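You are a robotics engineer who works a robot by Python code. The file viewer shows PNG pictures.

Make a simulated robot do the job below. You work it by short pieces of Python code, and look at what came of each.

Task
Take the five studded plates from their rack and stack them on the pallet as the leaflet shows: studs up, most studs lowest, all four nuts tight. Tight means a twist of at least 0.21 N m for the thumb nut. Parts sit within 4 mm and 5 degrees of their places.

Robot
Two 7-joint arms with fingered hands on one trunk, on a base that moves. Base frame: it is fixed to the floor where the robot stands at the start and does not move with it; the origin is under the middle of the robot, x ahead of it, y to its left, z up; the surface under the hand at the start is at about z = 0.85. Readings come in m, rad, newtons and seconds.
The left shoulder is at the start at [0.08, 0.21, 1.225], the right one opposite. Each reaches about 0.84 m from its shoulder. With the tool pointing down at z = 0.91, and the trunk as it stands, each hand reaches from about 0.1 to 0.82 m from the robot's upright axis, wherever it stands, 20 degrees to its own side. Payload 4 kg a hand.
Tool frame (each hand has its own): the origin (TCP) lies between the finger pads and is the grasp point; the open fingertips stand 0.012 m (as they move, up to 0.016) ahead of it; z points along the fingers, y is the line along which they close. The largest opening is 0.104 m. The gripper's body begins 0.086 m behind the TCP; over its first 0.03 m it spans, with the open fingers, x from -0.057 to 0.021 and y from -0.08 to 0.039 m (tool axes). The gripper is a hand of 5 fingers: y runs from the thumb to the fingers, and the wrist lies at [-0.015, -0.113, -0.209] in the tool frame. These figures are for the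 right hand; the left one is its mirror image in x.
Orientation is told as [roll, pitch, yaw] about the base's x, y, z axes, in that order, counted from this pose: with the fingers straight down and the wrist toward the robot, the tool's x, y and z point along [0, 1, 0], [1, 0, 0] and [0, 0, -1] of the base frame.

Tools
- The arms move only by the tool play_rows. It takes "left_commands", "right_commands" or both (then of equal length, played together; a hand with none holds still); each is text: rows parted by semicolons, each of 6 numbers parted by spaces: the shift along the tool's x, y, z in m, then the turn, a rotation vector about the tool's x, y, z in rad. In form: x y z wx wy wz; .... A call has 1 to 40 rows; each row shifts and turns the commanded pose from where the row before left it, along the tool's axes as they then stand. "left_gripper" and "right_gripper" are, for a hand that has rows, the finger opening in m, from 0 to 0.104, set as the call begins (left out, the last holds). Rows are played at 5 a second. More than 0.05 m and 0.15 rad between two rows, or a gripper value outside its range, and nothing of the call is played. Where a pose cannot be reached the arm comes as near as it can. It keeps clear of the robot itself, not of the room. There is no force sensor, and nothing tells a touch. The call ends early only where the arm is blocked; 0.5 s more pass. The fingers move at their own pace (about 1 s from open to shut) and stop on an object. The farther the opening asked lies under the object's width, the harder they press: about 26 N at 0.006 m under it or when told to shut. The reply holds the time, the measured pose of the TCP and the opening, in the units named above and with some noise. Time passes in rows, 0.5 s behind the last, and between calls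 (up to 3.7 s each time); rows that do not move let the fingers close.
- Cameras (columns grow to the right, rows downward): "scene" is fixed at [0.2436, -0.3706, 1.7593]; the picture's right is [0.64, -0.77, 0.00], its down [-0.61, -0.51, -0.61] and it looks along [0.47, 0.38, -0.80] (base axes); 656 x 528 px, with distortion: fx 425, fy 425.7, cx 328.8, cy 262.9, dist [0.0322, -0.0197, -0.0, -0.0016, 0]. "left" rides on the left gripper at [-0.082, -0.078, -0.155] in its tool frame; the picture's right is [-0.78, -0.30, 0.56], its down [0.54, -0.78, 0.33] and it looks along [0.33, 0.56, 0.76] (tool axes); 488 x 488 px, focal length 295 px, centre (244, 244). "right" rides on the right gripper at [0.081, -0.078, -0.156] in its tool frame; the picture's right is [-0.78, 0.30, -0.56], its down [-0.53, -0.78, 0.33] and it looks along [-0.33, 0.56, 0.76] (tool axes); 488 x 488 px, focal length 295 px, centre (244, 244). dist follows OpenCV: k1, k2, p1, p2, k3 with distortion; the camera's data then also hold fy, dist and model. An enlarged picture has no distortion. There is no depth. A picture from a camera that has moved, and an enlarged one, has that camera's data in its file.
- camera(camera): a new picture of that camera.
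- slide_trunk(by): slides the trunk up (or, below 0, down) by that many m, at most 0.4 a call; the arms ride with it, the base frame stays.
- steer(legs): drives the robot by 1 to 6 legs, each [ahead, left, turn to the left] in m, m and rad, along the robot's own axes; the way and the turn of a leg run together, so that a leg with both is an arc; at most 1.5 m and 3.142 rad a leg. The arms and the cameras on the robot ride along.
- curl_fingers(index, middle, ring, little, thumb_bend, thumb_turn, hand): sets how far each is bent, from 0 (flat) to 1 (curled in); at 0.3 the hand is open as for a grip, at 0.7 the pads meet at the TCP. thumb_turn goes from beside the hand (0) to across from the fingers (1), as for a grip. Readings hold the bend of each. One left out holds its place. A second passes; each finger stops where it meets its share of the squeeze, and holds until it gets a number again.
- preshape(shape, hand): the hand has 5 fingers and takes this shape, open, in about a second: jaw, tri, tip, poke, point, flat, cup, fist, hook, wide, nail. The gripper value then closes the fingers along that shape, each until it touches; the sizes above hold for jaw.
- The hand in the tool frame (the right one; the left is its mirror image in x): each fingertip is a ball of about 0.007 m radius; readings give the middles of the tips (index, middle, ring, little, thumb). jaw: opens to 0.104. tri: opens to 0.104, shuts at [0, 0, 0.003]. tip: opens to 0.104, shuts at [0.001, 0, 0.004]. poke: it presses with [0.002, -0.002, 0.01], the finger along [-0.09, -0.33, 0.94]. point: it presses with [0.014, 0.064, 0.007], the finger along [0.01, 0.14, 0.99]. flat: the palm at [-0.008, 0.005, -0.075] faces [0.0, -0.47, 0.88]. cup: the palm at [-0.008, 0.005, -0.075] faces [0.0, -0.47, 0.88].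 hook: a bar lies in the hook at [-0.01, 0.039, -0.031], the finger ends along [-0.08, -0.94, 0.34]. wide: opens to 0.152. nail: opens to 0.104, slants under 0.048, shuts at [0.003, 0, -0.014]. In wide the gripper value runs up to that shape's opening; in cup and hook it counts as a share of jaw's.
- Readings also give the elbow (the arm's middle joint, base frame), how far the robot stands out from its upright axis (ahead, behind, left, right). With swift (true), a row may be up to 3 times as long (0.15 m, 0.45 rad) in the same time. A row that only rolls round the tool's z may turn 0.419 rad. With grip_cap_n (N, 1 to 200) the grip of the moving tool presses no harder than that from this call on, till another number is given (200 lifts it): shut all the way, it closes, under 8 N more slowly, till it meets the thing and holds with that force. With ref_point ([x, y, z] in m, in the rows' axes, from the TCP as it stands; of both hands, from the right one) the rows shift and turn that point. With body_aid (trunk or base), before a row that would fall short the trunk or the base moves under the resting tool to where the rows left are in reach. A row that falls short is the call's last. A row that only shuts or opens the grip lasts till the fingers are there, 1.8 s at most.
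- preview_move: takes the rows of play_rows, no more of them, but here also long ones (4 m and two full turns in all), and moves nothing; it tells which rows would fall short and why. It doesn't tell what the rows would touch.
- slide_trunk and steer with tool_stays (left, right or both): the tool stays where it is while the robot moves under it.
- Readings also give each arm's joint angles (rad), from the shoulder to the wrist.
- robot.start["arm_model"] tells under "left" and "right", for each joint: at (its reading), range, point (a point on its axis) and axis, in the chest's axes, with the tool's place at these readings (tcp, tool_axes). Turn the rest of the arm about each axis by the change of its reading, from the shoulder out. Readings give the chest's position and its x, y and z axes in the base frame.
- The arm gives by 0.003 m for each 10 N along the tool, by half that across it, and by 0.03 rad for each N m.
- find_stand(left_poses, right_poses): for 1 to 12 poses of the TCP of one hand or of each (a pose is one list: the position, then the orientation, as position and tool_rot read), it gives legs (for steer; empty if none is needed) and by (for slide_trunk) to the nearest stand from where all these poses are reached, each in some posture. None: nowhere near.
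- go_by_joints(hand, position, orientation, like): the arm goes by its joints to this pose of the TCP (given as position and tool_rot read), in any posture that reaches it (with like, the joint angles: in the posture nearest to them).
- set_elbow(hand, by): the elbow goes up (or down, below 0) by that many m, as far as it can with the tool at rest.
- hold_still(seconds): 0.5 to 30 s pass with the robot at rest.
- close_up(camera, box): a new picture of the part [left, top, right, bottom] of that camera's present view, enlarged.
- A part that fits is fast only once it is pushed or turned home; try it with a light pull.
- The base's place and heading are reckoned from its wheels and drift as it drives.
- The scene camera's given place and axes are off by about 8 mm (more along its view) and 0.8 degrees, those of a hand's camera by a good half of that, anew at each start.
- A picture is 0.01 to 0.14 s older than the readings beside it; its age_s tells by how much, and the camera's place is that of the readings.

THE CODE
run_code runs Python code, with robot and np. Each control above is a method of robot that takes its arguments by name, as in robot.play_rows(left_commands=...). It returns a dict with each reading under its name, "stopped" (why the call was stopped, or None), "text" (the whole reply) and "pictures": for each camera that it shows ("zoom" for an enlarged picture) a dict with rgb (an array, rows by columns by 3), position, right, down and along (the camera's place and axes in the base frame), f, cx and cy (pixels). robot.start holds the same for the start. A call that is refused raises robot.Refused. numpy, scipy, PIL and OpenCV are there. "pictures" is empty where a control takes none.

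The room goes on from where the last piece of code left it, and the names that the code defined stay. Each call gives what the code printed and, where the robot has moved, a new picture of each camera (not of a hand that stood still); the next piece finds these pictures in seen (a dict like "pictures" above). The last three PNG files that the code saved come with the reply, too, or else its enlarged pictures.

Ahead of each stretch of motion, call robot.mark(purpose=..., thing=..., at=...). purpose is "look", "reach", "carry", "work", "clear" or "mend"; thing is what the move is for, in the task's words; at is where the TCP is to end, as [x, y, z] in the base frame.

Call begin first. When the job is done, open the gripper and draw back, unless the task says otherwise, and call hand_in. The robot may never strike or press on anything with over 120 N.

Request:
begin()

```text
The code runs in /workdir/runs/start0.
time_s: 0.0
left_position: [0.4365, 0.233, 1.1983]
left_tool_rot: [-0.001, 0.002, 0.0]
left_grip_width: 0.1038
left_shape: jaw
left_bend: [0.3, 0.3, 0.3, 0.3, 0.3, 0.97]
left_fingertips: [[-0.0056, 0.0576, 0.0031], [0.0109, 0.0584, 0.0043], [0.0283, 0.0601, 0.0001], [0.0434, 0.0574, -0.0187], [0.0004, -0.0589, 0.0017]]
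left_joint angles: [0.883, 1.524, -0.7, 1.948, 1.255, -2.014, 0.785]
left_elbow: [0.2614, 0.4505, 1.1954]
right_position: [0.4822, -0.1091, 1.1532]
right_tool_rot: [-0.001, 0.003, 0.001]
right_grip_width: 0.1035
right_shape: jaw
right_bend: [0.3, 0.3, 0.3, 0.3, 0.3, 0.97]
right_fingertips: [[0.0055, 0.0577, 0.0036], [-0.0103, 0.059, 0.0038], [-0.0277, 0.0591, 0.0003], [-0.0434, 0.0571, -0.0185], [0.0007, -0.0591, 0.0018]]
right_joint angles: [-0.817, 1.234, 0.607, 1.857, -0.909, -2.014, -0.433]
right_elbow: [0.2614, -0.0007, 1.1097]
trunk travel left (down, up): [-0.6, 0.24]
robot x, y, heading: [-0.0019, -0.0, 0.001]
stands out: [0.557, 0.27, 0.528, 0.3]
chest position: [0.0025, 0.0008, 1.2245]
chest axes: [[1.0, 0.0, -0.0025], [0.0, 1.0, -0.0012], [0.0025, 0.0012, 1.0]]
at 0 s; pictures: scene, right, left
```

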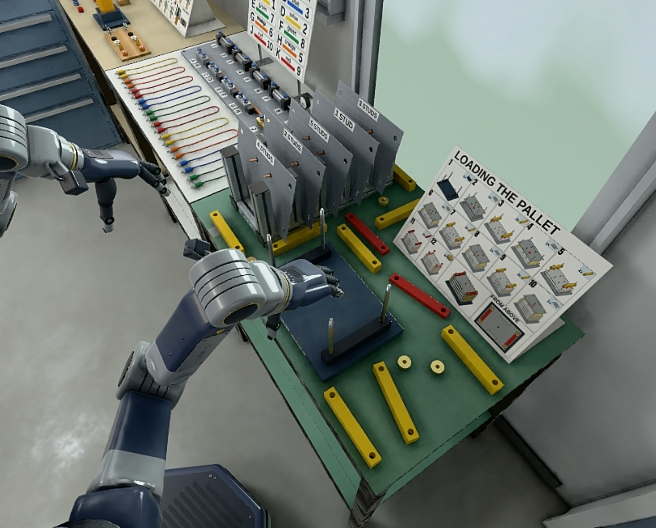

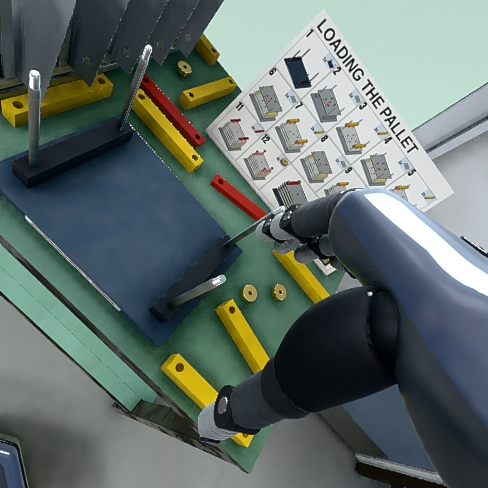

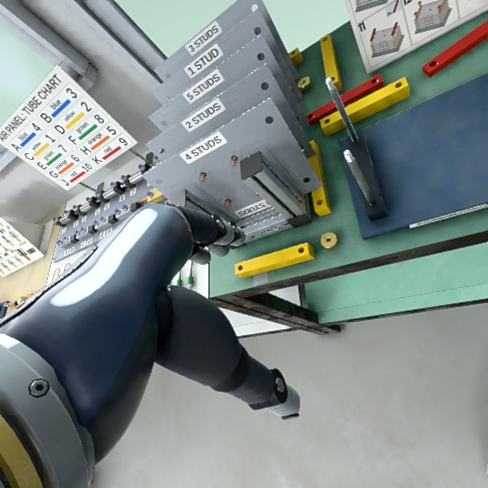

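```python
from PIL import Image
import cv2
print(robot.start.keys())
for k,v in robot.start['pictures'].items():
    print(k,{a:b for a,b in v.items() if a!='rgb'})
r=robot.close_up(camera='scene',box=[385,135,625,375])
Image.fromarray(r['pictures']['zoom']['rgb']).save('z1.png')
print(r['pictures']['zoom']['rgb'].shape,{a:b for a,b in r['pictures']['zoom'].items() if a!='rgb'})
r=robot.close_up(camera='right',box=[200,0,460,260])
Image.fromarray(r['pictures']['zoom']['rgb']).save('z2.png')
print(robot.start['arm_model'])
```

```text
dict_keys(['stopped', 'text', 'time_s', 'left_position', 'left_tool_rot', 'left_grip_width', 'left_shape', 'left_bend', 'left_fingertips', 'left_joint angles', 'left_elbow', 'right_position', 'right_tool_rot', 'right_grip_width', 'right_shape', 'right_bend', 'right_fingertips', 'right_joint angles', 'right_elbow', 'trunk travel left (down, up)', 'robot x, y, heading', 'stands out', 'chest position', 'chest axes', 'pictures', 'arm_model'])
scene {'position': array([ 0.2436, -0.3706,  1.7593]), 'right': array([ 0.6355, -0.7721,  0.    ]), 'down': array([-0.6144, -0.5057, -0.6056]), 'along': array([ 0.4676,  0.3849, -0.7957]), 'f': 425.0, 'cx': 328.8, 'cy': 262.9, 'fy': 425.7, 'dist': array([ 0.0322, -0.0197, -0.    , -0.0016,  0.    ]), 'model': 'radial', 'age_s': 0.104}
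right {'position': array([ 0.4049, -0.0272,  1.3092]), 'right': array([ 0.2964, -0.7757,  0.5573]), 'down': array([-0.7778, -0.5346, -0.3305]), 'along': array([ 0.5542, -0.3355, -0.7618]), 'f': 295.4, 'cx': 244.0, 'cy': 244.0, 'age_s': 0.021}
left {'position': array([0.3595, 0.1514, 1.3525]), 'right': array([-0.2975, -0.7759, -0.5562]), 'down': array([-0.7767,  0.5355, -0.3317]), 'along': array([ 0.5552,  0.3334, -0.762 ]), 'f': 295.4, 'cx': 244.0, 'cy': 244.0, 'age_s': 0.025}
(527, 656, 3) {'position': array([ 0.2436, -0.3706,  1.7593]), 'right': array([ 0.6355, -0.7721,  0.    ]), 'down': array([-0.6144, -0.5057, -0.6056]), 'along': array([ 0.4676,  0.3849, -0.7957]), 'f': 937.6, 'cx': -58.2, 'cy': 280.9, 'age_s': 0.104}
{'left': {'at': [0.88383, 1.52402, -0.70075, 1.94796, 1.25402, -2.01376, 0.78505], 'range': [[-1.8675, 1.8675], [-1.15192, 2.16421], [-2.56563, 2.56563], [0.03491, 2.56563], [-2.86234, 2.86234], [-2.00713, 2.00713], [-3.00197, 3.00197]], 'point': [[0.0767, 0.2084, 0.0705], [0.0769, 0.2085, 0.0005], [0.1339, 0.278, -0.0034], [0.2566, 0.4479, -0.028], [0.2649, 0.3749, 0.037], [0.3158, 0.2444, 0.1853], [0.3582, 0.2445, 0.1295]], 'axis': [[-0.0025, -0.0012, 1.0], [0.7732, -0.6341, 0.0012], [-0.6336, -0.7724, 0.0443], [0.5735, -0.5073, -0.6432], [-0.2495, 0.6397, -0.727], [-0.5628, -0.7067, -0.4287], [-0.6049, -0.0012, 0.7963]], 'slides': [False, False, False, False, False, False, False], 'tcp': [0.4301, 0.2298, -0.0235], 'tool_axes': [[0.0, 1.0, 0.0015], [1.0, 0.0, 0.0039], [0.0039, 0.0015, -1.0]]}, 'right': {'at': [-0.81664, 1.23377, 0.6079, 1.85668, -0.90914, -2.01428, -0.43319], 'range': [[-1.8675, 1.8675], [-1.15192, 2.16421], [-2.56563, 2.56563], [0.03491, 2.56563], [-2.86234, 2.86234], [-2.00713, 2.00713], [-3.00197, 3.00197]], 'point': [[0.0767, -0.2116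, 0.07], [0.0769, -0.2115, 0.0], [0.1351, -0.1495, -0.0295], [0.259, -0.0011, -0.1139], [0.2809, -0.0497, -0.0317], [0.3612, -0.1273, 0.1391], [0.4035, -0.1273, 0.0834]], 'axis': [[0.0025, 0.0012, -1.0], [0.7289, -0.6847, 0.001], [0.647, 0.6883, -0.3282], [0.4704, -0.699, -0.5386], [0.3933, -0.3804, 0.837], [-0.3342, -0.9073, -0.2552], [0.6049, 0.0012, -0.7963]], 'slides': [False, False, False, False, False, False, False], 'tcp': [0.4755, -0.112, -0.0697], 'tool_axes': [[0.0, 1.0, 0.0015], [1.0, 0.0, 0.0039], [0.0039, 0.0015, -1.0]]}}
at 0 s; pictures: z1.png, z2.png
```

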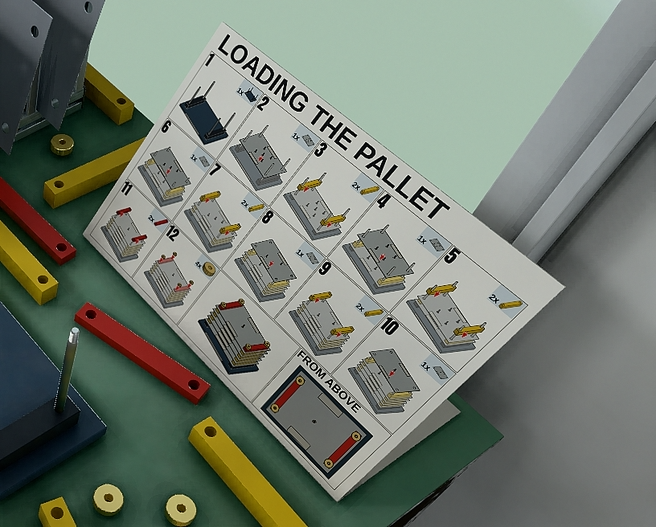

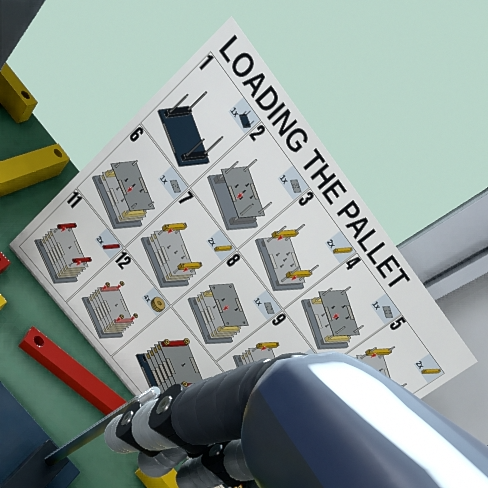

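```python
import pickle
def mosaic(cam,box,scale=6):
    # returns undistorted virtual picture w/ f*scale
    W,H=(656,528) if cam=='scene' else (488,488)
    tw,th=W/scale,H/scale
    l,t,r_,b=box
    tiles=[]
    xs=np.arange(l,r_,tw*0.85); ys=np.arange(t,b,th*0.85)
    for y in ys:
        for x in xs:
            x0=min(x,W-tw); y0=min(y,H-th)
            z=robot.close_up(camera=cam,box=[int(x0),int(y0),int(x0+tw),int(y0+th)])['pictures']['zoom']
            tiles.append(z)
    z0=tiles[0]
    f0=425.0 if cam=='scene' else 295.4
    c0=(328.8,262.9) if cam=='scene' else (244,244)
    F=f0*scale
    cx=(c0[0]-l)*scale; cy=(c0[1]-t)*scale
    w=int((r_-l)*scale); h=int((b-t)*scale)
    acc=np.zeros((h,w,3),np.float32); wt=np.zeros((h,w),np.float32)
    for z in tiles:
        s=F/z['f']
        M=np.array([[s,0,cx-s*z['cx']],[0,s,cy-s*z['cy']]])
        im=z['rgb'].astype(np.float32)
        hh,ww=im.shape[:2]
        m=np.minimum(np.minimum(np.arange(ww),np.arange(ww)[::-1])[None,:],np.minimum(np.arange(hh),np.arange(hh)[::-1])[:,None]).astype(np.float32)
        a=cv2.warpAffine(im,M,(w,h),flags=cv2.INTER_CUBIC); mm=cv2.warpAffine(m,M,(w,h))
        acc+=a*mm[...,None]; wt+=mm
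    out=(acc/np.maximum(wt,1e-6)[...,None]).clip(0,255).astype(np.uint8)
    d=dict(rgb=out,f=F,cx=cx,cy=cy,position=z0['position'],right=z0['right'],down=z0['down'],along=z0['along'])
    return d
import time
t=time.time()
S0=mosaic('scene',[170,60,630,520])
print(time.time()-t,S0['rgb'].shape)
Image.fromarray(S0['rgb']).save('S0.png')
```

```text
46.781264305114746 (2760, 2760, 3)
at 0 s; pictures: 036_zoom.png, 037_zoom.png, 038_zoom.png
```

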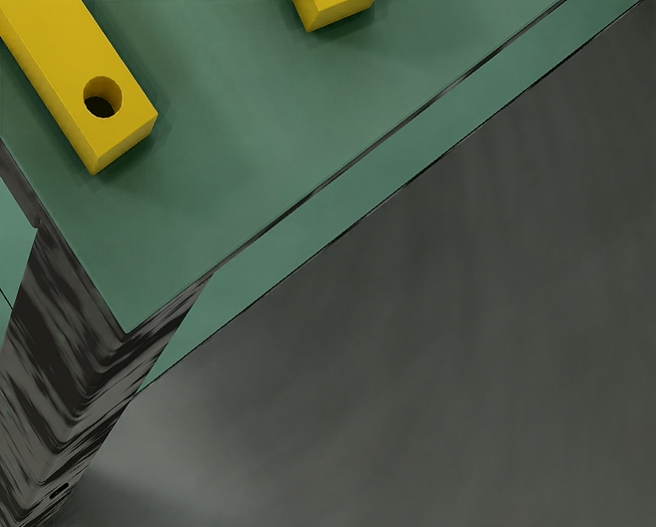

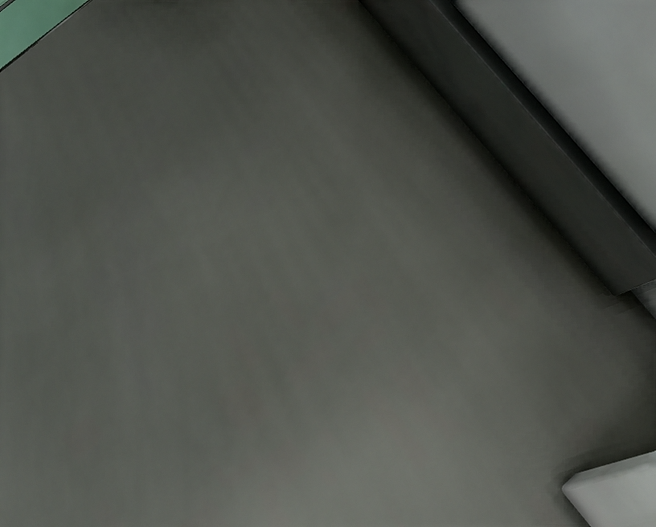

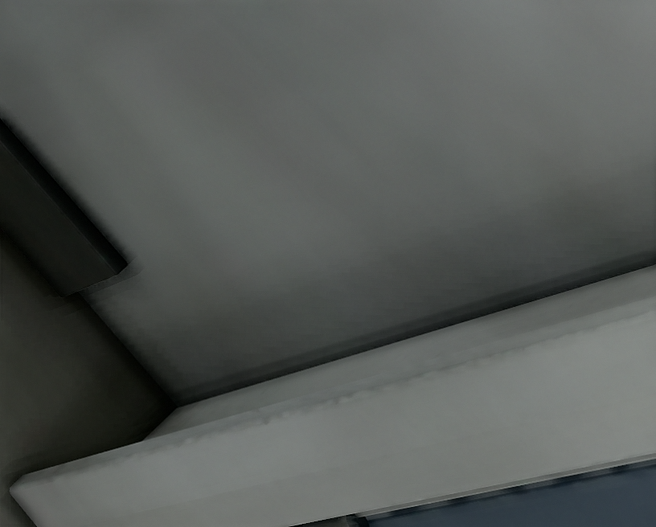

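```python
import os
print(os.getcwd())
Image.fromarray(S0['rgb']).resize((1380,1380),Image.LANCZOS).save('S0s.png')
# leaflet corners from z1
zc=np.array([[222,20],[566,287],[337,499],[82,236]],float)
p=(zc-[-58.2,280.9])/937.6*S0['f']+[S0['cx'],S0['cy']]
Hm=cv2.getPerspectiveTransform(p.astype(np.float32),np.float32([[0,0],[1600,0],[1600,1200],[0,1200]]))
L=cv2.warpPerspective(S0['rgb'],Hm,(1600,1200),flags=cv2.INTER_CUBIC)
Image.fromarray(L).save('leaf.png')
```

```text
/workdir/runs/start0
at 0 s; pictures: S0s.png, leaf.png
```

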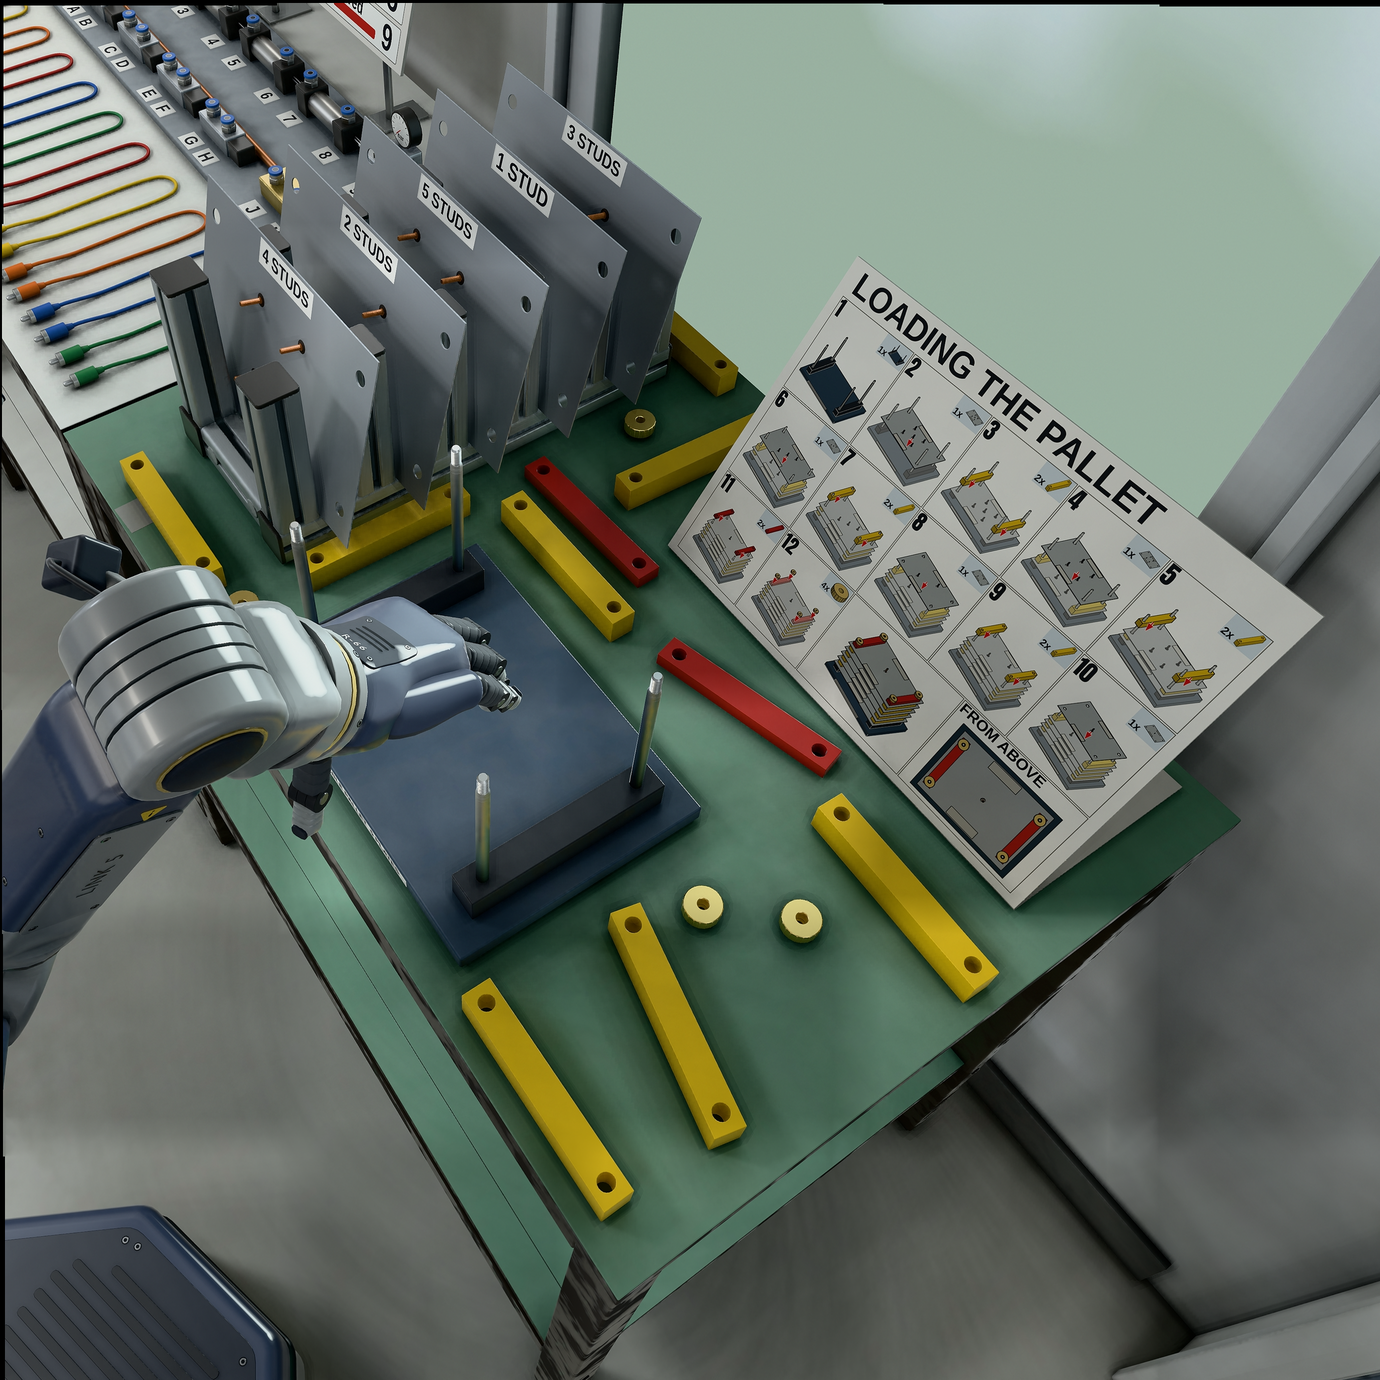

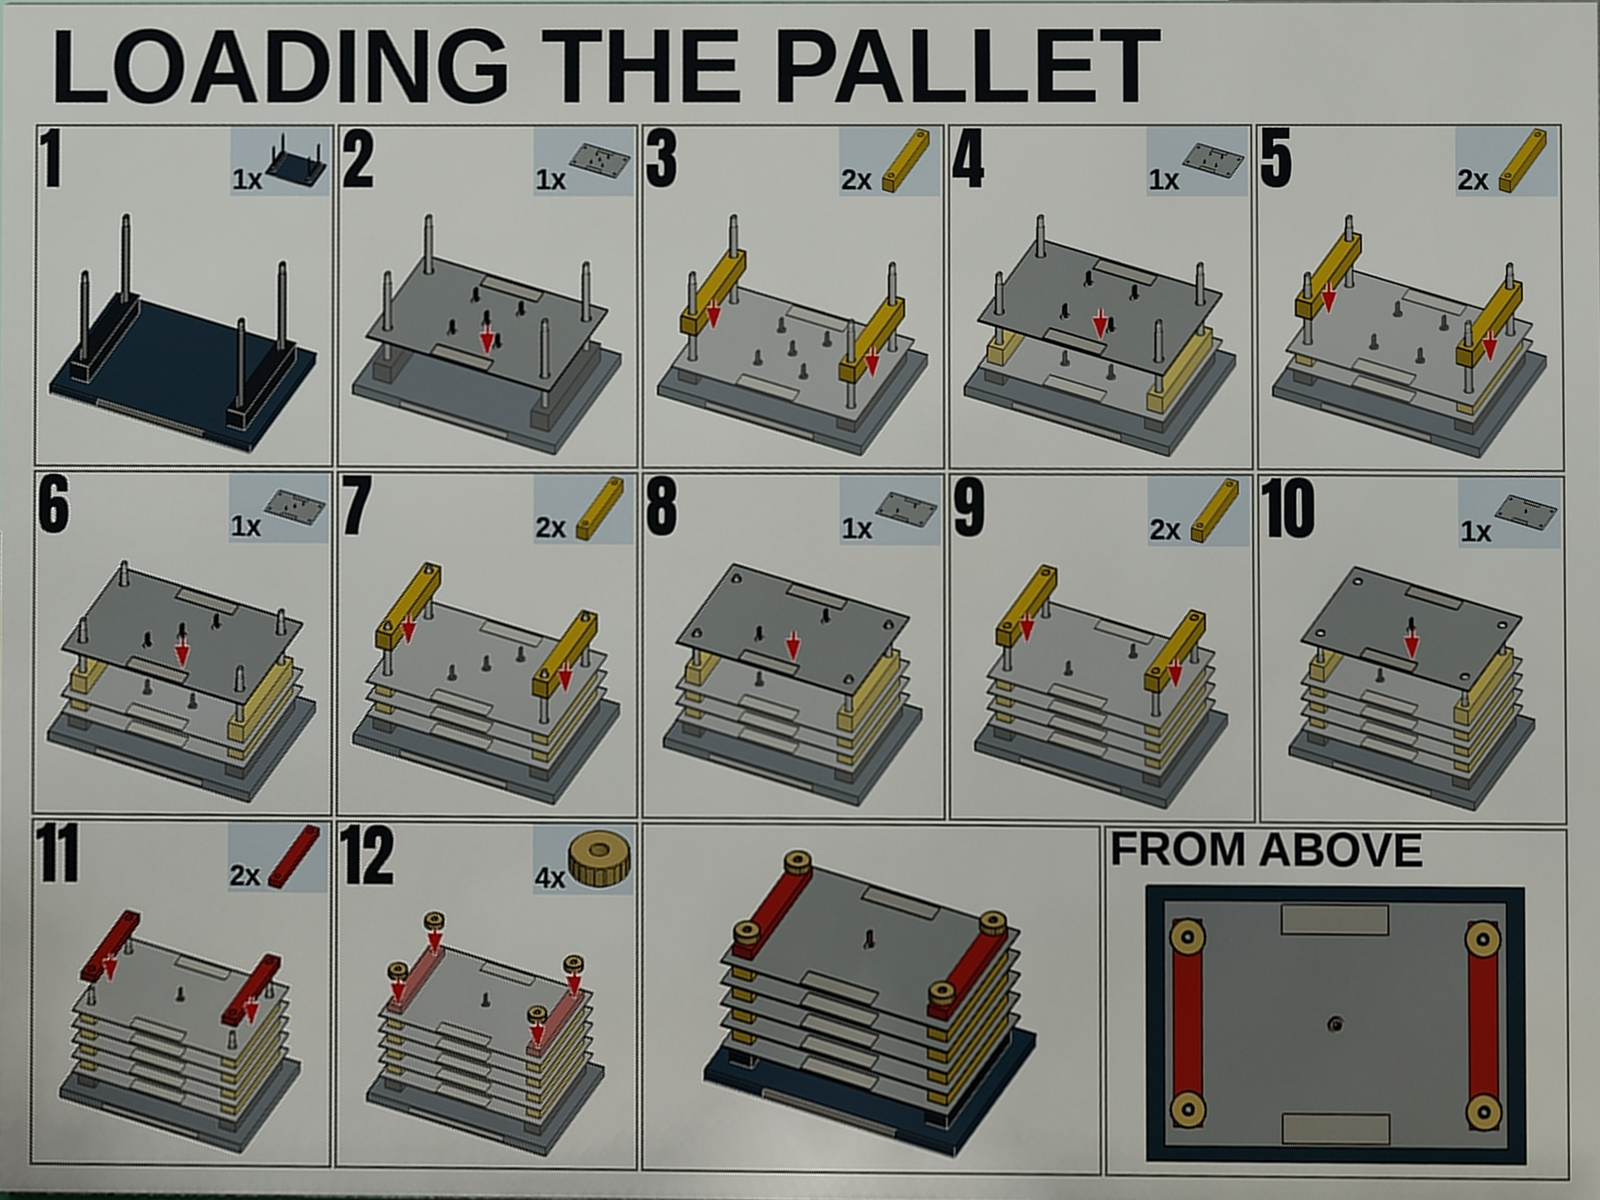

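```python
L0=mosaic('left',[100,0,488,320],scale=4)
R0=mosaic('right',[0,0,360,480],scale=4)
Image.fromarray(L0['rgb']).save('L0.png')
Image.fromarray(R0['rgb']).resize((1080,1440),Image.LANCZOS).save('R0s.png')
print(L0['rgb'].shape,R0['rgb'].shape)
```

```text
(1280, 1552, 3) (1920, 1440, 3)
at 0 s; pictures: L0.png, R0s.png
```

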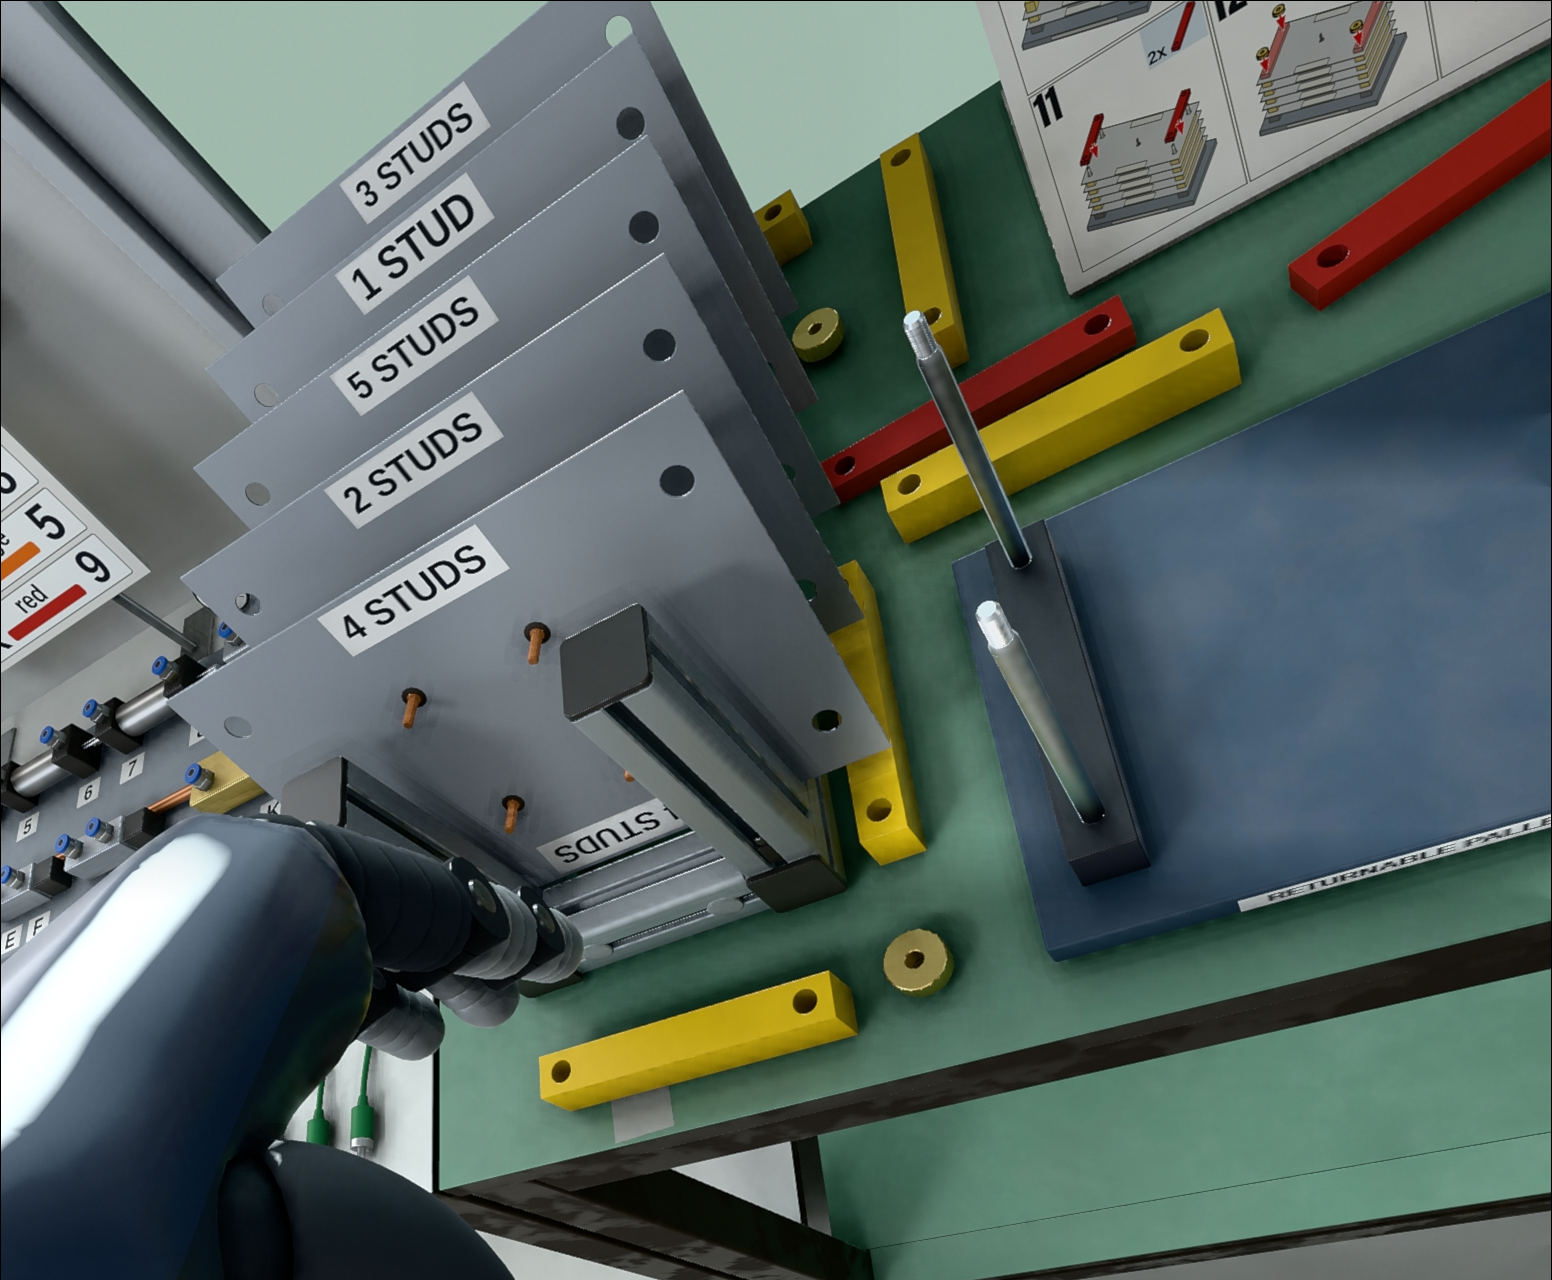

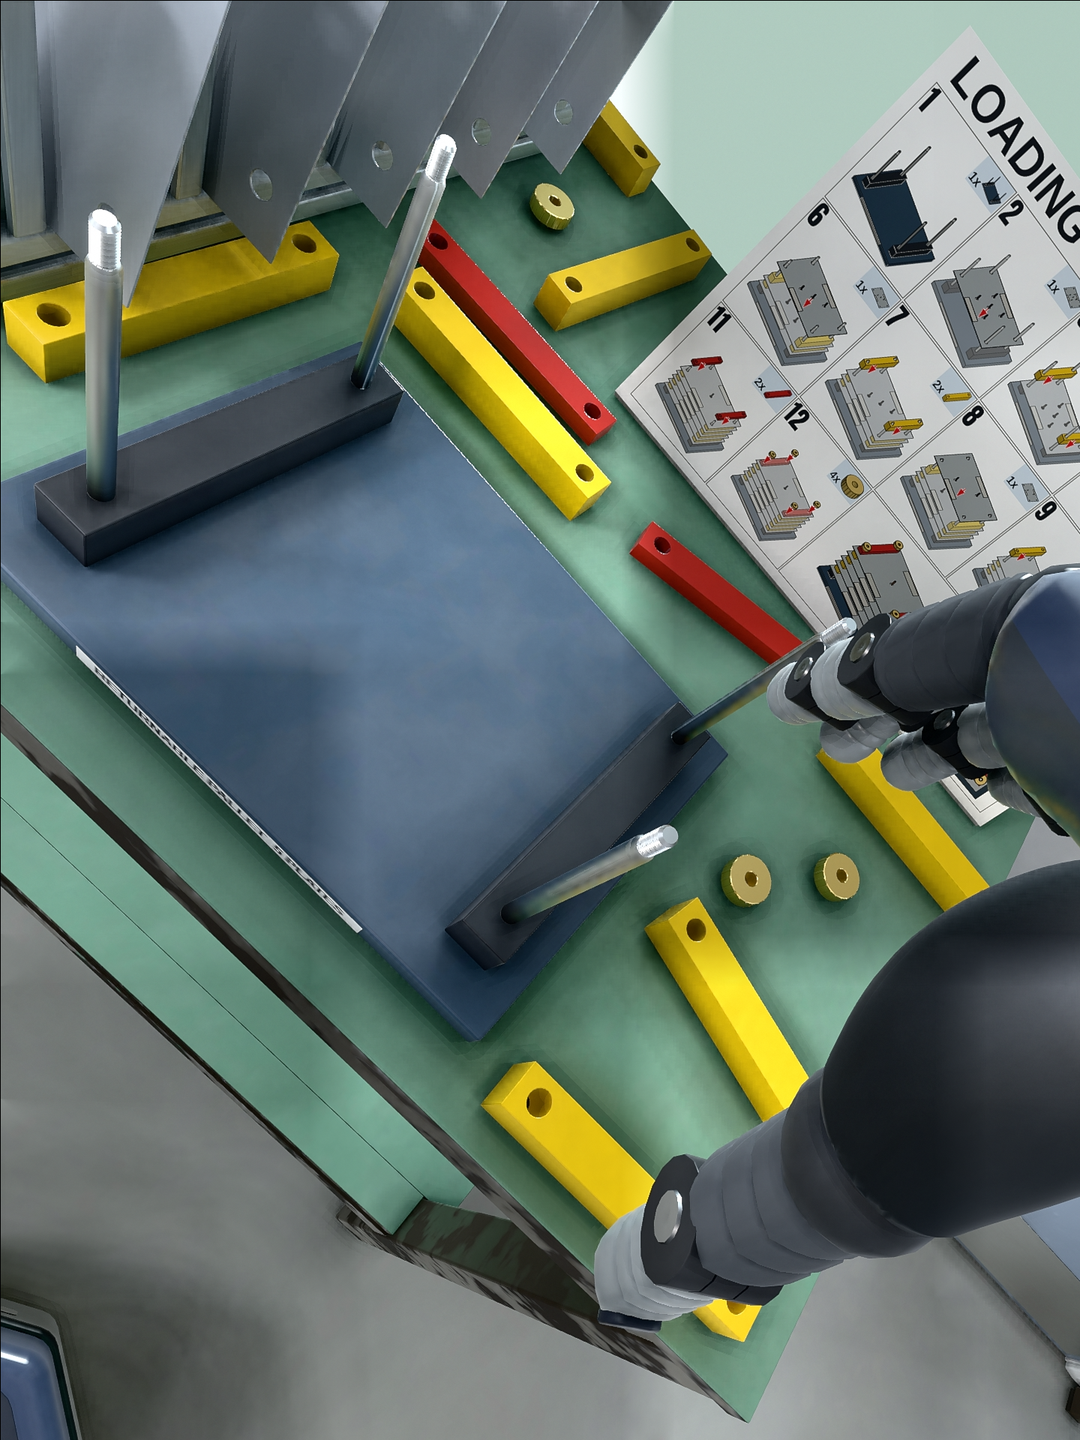

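```python
from scipy.spatial.transform import Rotation as Ro
from scipy.optimize import least_squares, minimize
np.set_printoptions(precision=4,suppress=True,linewidth=160)
def camR(c):
    M=np.array([c['right'],c['down'],c['along']],float).T
    u,s,vt=np.linalg.svd(M); return u@vt
def proj(c,P):
    q=(np.asarray(P,float)-c['position'])@camR(c)
    return np.stack([c['f']*q[...,0]/q[...,2]+c['cx'],c['f']*q[...,1]/q[...,2]+c['cy']],-1)
def ray(c,uv):
    d=camR(c)@np.array([(uv[0]-c['cx'])/c['f'],(uv[1]-c['cy'])/c['f'],1.0]); return d/np.linalg.norm(d)
def onz(c,uv,z):
    d=ray(c,uv); return c['position']+d*(z-c['position'][2])/d[2]
def tri(obs):
    A=np.zeros((3,3)); b=np.zeros(3)
    for c,uv in obs:
        d=ray(c,uv); M=np.eye(3)-np.outer(d,d); A+=M; b+=M@c['position']
    P=np.linalg.solve(A,b)
    return P
def adj(c,x):
    # x: shift (3) and rotvec (3) in camera axes
    R=camR(c); R2=R@Ro.from_rotvec(x[3:6]).as_matrix()
    d=dict(c); d['position']=np.asarray(c['position'])+R@x[:3]; d['right'],d['down'],d['along']=R2.T
    return d
O={
'NL':dict(S=(295,525),L=(989,610),R=(102,216)),'FL':dict(S=(456,449),L=(914,317),R=(445,140)),
'NR':dict(S=(483,777),R=(670,835)),'FR':dict(S=(657,676),R=(850,625)),
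'Y1a':dict(S=(137,464),L=(561,1071)),'Y1b':dict(S=(203,562),L=(804,1001)),
'Y2a':dict(S=(316,558),L=(878,810),R=(54,316)),'Y2b':dict(S=(451,494),R=(303,244)),
'Y3a':dict(S=(520,505),L=(909,484),R=(424,290)),'Y3b':dict(S=(614,606),L=(1194,340),R=(584,472)),
'Y4a':dict(S=(636,478),L=(932,316),R=(573,285)),'Y4b':dict(L=(901,157),R=(692,245)),
'Y5b':dict(S=(720,364),L=(773,213),R=(641,151)),
'Y7a':dict(S=(632,924),R=(696,929)),'Y8a':dict(S=(486,1002),R=(538,1102)),
'R1a':dict(S=(543,469),L=(844,466),R=(438,242)),'R1b':dict(S=(639,563),L=(1096,324),R=(592,410)),
'R2a':dict(S=(679,654),L=(1332,255),R=(662,545)),
'N2':dict(S=(640,419),L=(816,328),R=(554,201)),'N3':dict(S=(703,904),R=(751,878)),'N4':dict(S=(802,918),R=(840,875)),
'P4tr':dict(S=(360,378),L=(677,480)),'P2tr':dict(S=(446,340),L=(659,345)),'P5tr':dict(S=(526,304),L=(643,227)),'P1tr':dict(S=(603,269),L=(630,123)),'P3tr':dict(S=(676,236),L=(618,31)),
'P4tl':dict(S=(217,215),L=(237,727)),'P2tl':dict(S=(295,183),L=(246,603)),'P5tl':dict(S=(371,155),L=(257,494)),'P1tl':dict(S=(443,127),L=(266,395)),'P3tl':dict(S=(512,101),L=(273,302)),
'P4br':dict(S=(340,512),L=(826,720)),'P2br':dict(S=(418,471),R=(261,185)),'P5br':dict(S=(492,435),R=(382,155)),'P1br':dict(S=(563,400),R=(481,131)),'P3br':dict(S=(631,367),R=(563,112)),
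'P4cTR':dict(S=(380,361),L=(683,390)),'P4cTL':dict(S=(209,176),L=(168,701)),'P4cBR':dict(S=(347,545),L=(889,749),R=(128,308)),
'tabFL':dict(S=(62,430),L=(440,1192)),'tabFR':dict(S=(617,1297),R=(748,1422)),'leafBL':dict(S=(668,545),L=(1071,295),R=(615,390)),'leafTL':dict(S=(860,256),R=(970,26)),
}
sc={'S':2.0,'L':1.0,'R':4/3}
O={k:{c:(np.array(uv,float)+0.5)*sc[c]-0.5 for c,uv in v.items()} for k,v in O.items()}
C0={'S':S0,'L':L0,'R':R0}
def BA(O,C0):
    names=list(O); P0=np.array([tri([(C0[c],uv) for c,uv in O[k].items()]) for k in names])
    cs=list(C0)
    def res(x):
        C={c:adj(C0[c],x[6*i:6*i+6]) for i,c in enumerate(cs)}
        P=x[6*len(cs):].reshape(-1,3); r=[]
        for k,p in zip(names,P):
            for c,uv in O[k].items(): r+=list((proj(C[c],p)-uv)/1.5)
        for i,c in enumerate(cs):
            s=(0.005,0.008) if c=='S' else (0.003,0.005)
            r+=list(x[6*i:6*i+3]/s[0])+list(x[6*i+3:6*i+6]/s[1])
        return np.array(r)
    s=least_squares(res,np.r_[np.zeros(6*len(cs)),P0.ravel()],loss='soft_l1')
    x=s.x; C={c:adj(C0[c],x[6*i:6*i+6]) for i,c in enumerate(cs)}
    P=dict(zip(names,x[6*len(cs):].reshape(-1,3)))
    return C,P,x[:6*len(cs)].reshape(-1,6)
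C,P,dx=BA(O,C0)
print(dx)
for k in P: print(k,P[k],[ (c,np.round(proj(C[c],P[k])-uv,1).tolist()) for c,uv in O[k].items()])
```

```text
[[-0.0056  0.0043 -0.0006 -0.0186  0.0057  0.0008]
 [-0.0025 -0.005  -0.0098  0.0007  0.001  -0.0038]
 [-0.0031  0.0004  0.0151  0.0011 -0.0058 -0.    ]]
NL [0.6175 0.1083 1.0454] [('S', [-0.8, -0.8]), ('L', [-0.9, -1.0]), ('R', [-0.1, 1.4])]
FL [0.7499 0.0663 1.0454] [('S', [-0.7, -1.4]), ('L', [-0.2, 0.1]), ('R', [0.4, 0.9])]
NR [ 0.5418 -0.1293  1.0489] [('S', [-0.2, 0.3]), ('R', [0.1, -0.2])]
FR [ 0.6741 -0.1707  1.0479] [('S', [-0.2, 1.1]), ('R', [0.2, -1.0])]
Y1a [0.6684 0.3874 0.8752] [('S', [0.1, -0.2]), ('L', [0.2, 0.2])]
Y1b [0.6268 0.2549 0.8751] [('S', [0.2, -0.6]), ('L', [0.5, 0.5])]
Y2a [0.6928 0.1801 0.8757] [('S', [1.4, 0.1]), ('L', [1.6, 0.9]), ('R', [-0.3, -1.2])]
Y2b [0.8284 0.1394 0.8722] [('S', [-0.3, -1.3]), ('R', [0.1, 1.0])]
Y3a [0.8548 0.0792 0.8769] [('S', [0.1, -0.7]), ('L', [0.6, 0.3]), ('R', [-0.1, 0.1])]
Y3b [ 0.8151 -0.054   0.8774] [('S', [-0.0, 0.8]), ('L', [-0.1, -0.1]), ('R', [0.0, -0.6])]
Y4a [0.9488 0.0167 0.8766] [('S', [-0.5, -0.2]), ('L', [-0.5, 0.4]), ('R', [1.3, 0.5])]
Y4b [ 1.0786 -0.0312  0.8774] [('L', [0.3, 0.5]), ('R', [0.4, -0.3])]
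Y5b [1.1273 0.0394 0.8766] [('S', [-0.0, -0.1]), ('L', [-0.4, -0.7]), ('R', [-0.6, 0.5])]
Y7a [ 0.5891 -0.2312  0.8815] [('S', [0.2, -0.3]), ('R', [-0.2, 0.4])]
Y8a [ 0.4781 -0.1854  0.8812] [('S', [-0.1, 0.0]), ('R', [0.0, -0.1])]
R1a [0.914  0.0971 0.8617] [('S', [0.5, 0.8]), ('L', [0.4, -0.0]), ('R', [-0.4, -1.2])]
R1b [ 0.8784 -0.0379  0.8629] [('S', [0.2, -0.7]), ('L', [0.5, 0.3]), ('R', [-0.2, 0.1])]
R2a [ 0.8181 -0.1211  0.864 ] [('S', [0.2, 0.1]), ('L', [0.6, 0.2]), ('R', [-0.3, -1.0])]
N2 [1.0237 0.0627 0.8645] [('S', [-0.2, 1.1]), ('L', [-1.0, 0.3]), ('R', [1.2, -0.3])]
N3 [ 0.6406 -0.2607  0.868 ] [('S', [0.2, -0.3]), ('R', [-0.2, 0.4])]
N4 [ 0.6782 -0.323   0.8661] [('S', [-0.2, 0.4]), ('R', [0.2, -0.5])]
P4tr [0.7532 0.1668 1.0549] [('S', [-0.0, 0.3]), ('L', [-0.3, -0.1])]
P2tr [0.8311 0.1439 1.0534] [('S', [0.0, 0.1]), ('L', [-0.1, -0.0])]
P5tr [0.9068 0.1209 1.0537] [('S', [-0.0, -0.4]), ('L', [0.5, 0.2])]
P1tr [0.9834 0.0976 1.0537] [('S', [0.0, 0.1]), ('L', [-0.1, -0.0])]
P3tr [1.0596 0.0744 1.0539] [('S', [0.0, 0.1]), ('L', [-0.1, -0.0])]
P4tl [0.828  0.406  1.0518] [('S', [-0.1, -0.4]), ('L', [0.5, 0.1])]
P2tl [0.9032 0.3826 1.0537] [('S', [0.1, 0.3]), ('L', [-0.4, -0.1])]
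P5tl [0.9799 0.3595 1.0524] [('S', [0.1, 0.2]), ('L', [-0.3, -0.0])]
P1tl [1.0558 0.3361 1.0527] [('S', [0.2, 0.7]), ('L', [-1.0, -0.1])]
P3tl [1.1283 0.3105 1.0553] [('S', [-0.0, -0.1]), ('L', [0.2, 0.0])]
P4br [0.7233 0.1757 0.9165] [('S', [0.3, -4.0]), ('L', [2.1, 1.2])]
P2br [0.8011 0.1538 0.9156] [('S', [0.0, 0.1]), ('R', [-0.0, -0.1])]
P5br [0.8762 0.1301 0.9172] [('S', [-0.3, -0.7]), ('R', [0.1, 0.5])]
P1br [0.9526 0.107  0.9175] [('S', [-0.2, -0.4]), ('R', [0.1, 0.4])]
P3br [1.0294 0.0839 0.9168] [('S', [-0.1, -0.2]), ('R', [0.0, 0.2])]
P4cTR [0.7564 0.1465 1.0821] [('S', [0.0, 1.1]), ('L', [-0.9, -0.4])]
P4cTL [0.8376 0.4195 1.0808] [('S', [-0.4, -1.0]), ('L', [1.4, 0.1])]
P4cBR [0.7131 0.1605 0.8856] [('S', [1.6, 6.4]), ('L', [0.1, -0.7]), ('R', [-1.2, -1.2])]
tabFL [0.6653 0.5028 0.8451] [('S', [-0.3, 2.9]), ('L', [-2.5, -1.2])]
tabFR [ 0.3918 -0.3616  0.8548] [('S', [0.0, -0.0]), ('R', [-0.0, 0.0])]
leafBL [ 0.9178 -0.0435  0.8544] [('S', [-0.2, 0.5]), ('L', [-1.0, -0.7]), ('R', [-0.1, 0.4])]
leafTL [ 1.0617 -0.0887  1.1132] [('S', [0.1, 0.2]), ('R', [-0.0, -0.2])]
at 0 s; pictures: none, as the robot has not moved
```

```python
from scipy.ndimage import map_coordinates, gaussian_filter
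def grad(c):
    if '_g' not in c:
        im=c['rgb'].astype(np.float32)
        im=np.log(im+20)
        im=cv2.GaussianBlur(im,(0,0),1.0)
        c['_g']=(cv2.Sobel(im,cv2.CV_32F,1,0,ksize=3)/8,cv2.Sobel(im,cv2.CV_32F,0,1,ksize=3)/8)
    return c['_g']
def circ(Pc,n,r,N=48):
    n=np.array(n,float);n/=np.linalg.norm(n); a=np.cross(n,[0.3,0.9,0.1]);a/=np.linalg.norm(a);b=np.cross(n,a)
    t=np.linspace(0,2*np.pi,N,endpoint=False)
    return Pc+r*(np.cos(t)[:,None]*a+np.sin(t)[:,None]*b)
def fitcirc(c,Pc,n,r,uv0=None,rng=5,sr=(0.85,1.15)):
    gx,gy=grad(c)
    e=proj(c,circ(Pc,n,r))-proj(c,Pc)
    tg=np.roll(e,-1,0)-np.roll(e,1,0); nn=np.stack([tg[:,1],-tg[:,0]],1); nn/=np.linalg.norm(nn,axis=1)[:,None]
    if uv0 is None: uv0=proj(c,Pc)
    def score(X):
        X=np.atleast_2d(X)
        p=uv0+X[:,None,:2]+e[None]*X[:,None,2:3]
        mx=p[...,0].astype(np.float32); my=p[...,1].astype(np.float32)
        g=cv2.remap(gx,mx,my,cv2.INTER_CUBIC)*nn[None,:,0:1]+cv2.remap(gy,mx,my,cv2.INTER_CUBIC)*nn[None,:,1:2]
        return np.sqrt(np.linalg.norm(g,axis=2)+1e-5).mean(1)
    st=max(1.0,rng/12)
    G=np.array([[a,b,s] for a in np.arange(-rng,rng+.1,st) for b in np.arange(-rng,rng+.1,st) for s in np.linspace(sr[0],sr[1],7)])
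    x=G[np.argmax(score(G))]
    for d in (st*0.5,0.2):
        G=x+np.array([[a*d,b*d,s*d*0.03] for a in range(-3,4) for b in range(-3,4) for s in range(-3,4)])
        G[:,2]=G[:,2].clip(*sr)
        sc_=score(G); x=G[np.argmax(sc_)]
    return uv0+x[:2],r*x[2],uv0+x[:2]+e*x[2],sc_.max()
def sheet(items,name,half=30,z=3,cols=8):
    ims=[]
    for c,uv,pts,lab in items:
        M=np.array([[z,0,z*(half-uv[0])],[0,z,z*(half-uv[1])]],float)
        im=cv2.warpAffine(c['rgb'],M,(2*half*z,2*half*z),flags=cv2.INTER_CUBIC)
        if pts is not None:
            for p in np.atleast_2d(pts):
                q=M@[p[0],p[1],1]; cv2.circle(im,(int(round(q[0])),int(round(q[1]))),1,(255,0,255),-1)
        cv2.drawMarker(im,(half*z,half*z),(0,255,255),cv2.MARKER_CROSS,7,1)
        cv2.putText(im,lab,(2,12),0,0.42,(255,255,255),1)
        ims.append(im)
    cols=min(cols,len(ims))
    while len(ims)%cols: ims.append(np.zeros_like(ims[0]))
    Image.fromarray(np.vstack([np.hstack(ims[i:i+cols]) for i in range(0,len(ims),cols)])).save(name)
th=np.radians(-17.5); U=np.array([np.cos(th),np.sin(th),0]); V=np.array([-np.sin(th),np.cos(th),0]); Z=np.array([0,0,1.])
nP=-U*np.cos(0.227)+Z*np.sin(0.227)
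O2={}; items=[]; rad={}
for k in O:
    if k[0] in 'YR': n,r,s=Z,0.0065,(0.85,1.15)
    elif k in('NL','FL','NR','FR'): n,r,s=Z,0.003,(0.8,1.3)
    elif k[0]=='N': n,r,s=Z,0.015,(0.85,1.15)
    elif k[0]=='P' and 'c' not in k: n,r,s=nP,0.0075,(0.85,1.15)
    else: continue
    O2[k]={}
    for c,uv in O[k].items():
        u2,r2,pts,sc_=fitcirc(C[c],P[k],n,r,uv,rng=4,sr=s)
        O2[k][c]=u2; rad[k,c]=r2; items.append((C[c],u2,pts[::3],f'{k} {c} {r2*2000:.1f}'))
sheet(items,'sh.png',half=36,z=2,cols=11)
# shelf and base
def onplane(c,uv,n,d):
    r=ray(c,uv); return c['position']+r*(d-c['position']@n)/(r@n)
for uv in [(545,1340),(300,940),(185,760)]:
    print('shelf',onplane(C['S'],np.array(uv)*2,U,0.483))
for uv in [(870,1250),(1550,1133)]:
    print('shelf L',onplane(C['L'],np.array(uv),U,0.483))
print('base',tri([(C['S'],np.array([150,1208])*2),(C['R'],np.array([40,1335])*4/3)]))
for z in(0.2,0.3,0.4):print([onz(C['S'],np.array(uv)*2,z) for uv in [(150,1208),(283,1345)]])
```

```text
shelf [ 0.4039 -0.3251  0.3537]
shelf [0.5544 0.1521 0.3072]
shelf [0.6587 0.4828 0.2232]
shelf L [0.6261 0.3796 0.4965]
shelf L [ 0.5015 -0.0157  0.4995]
base [ 0.2798 -0.0536  0.6596]
[array([0.244 , 0.1027, 0.2   ]), array([ 0.2422, -0.1073,  0.2   ])]
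[array([0.2436, 0.0724, 0.3   ]), array([ 0.2419, -0.1241,  0.3   ])]
[array([0.2431, 0.0422, 0.4   ]), array([ 0.2416, -0.1409,  0.4   ])]
at 0 s; pictures: sh.png
```

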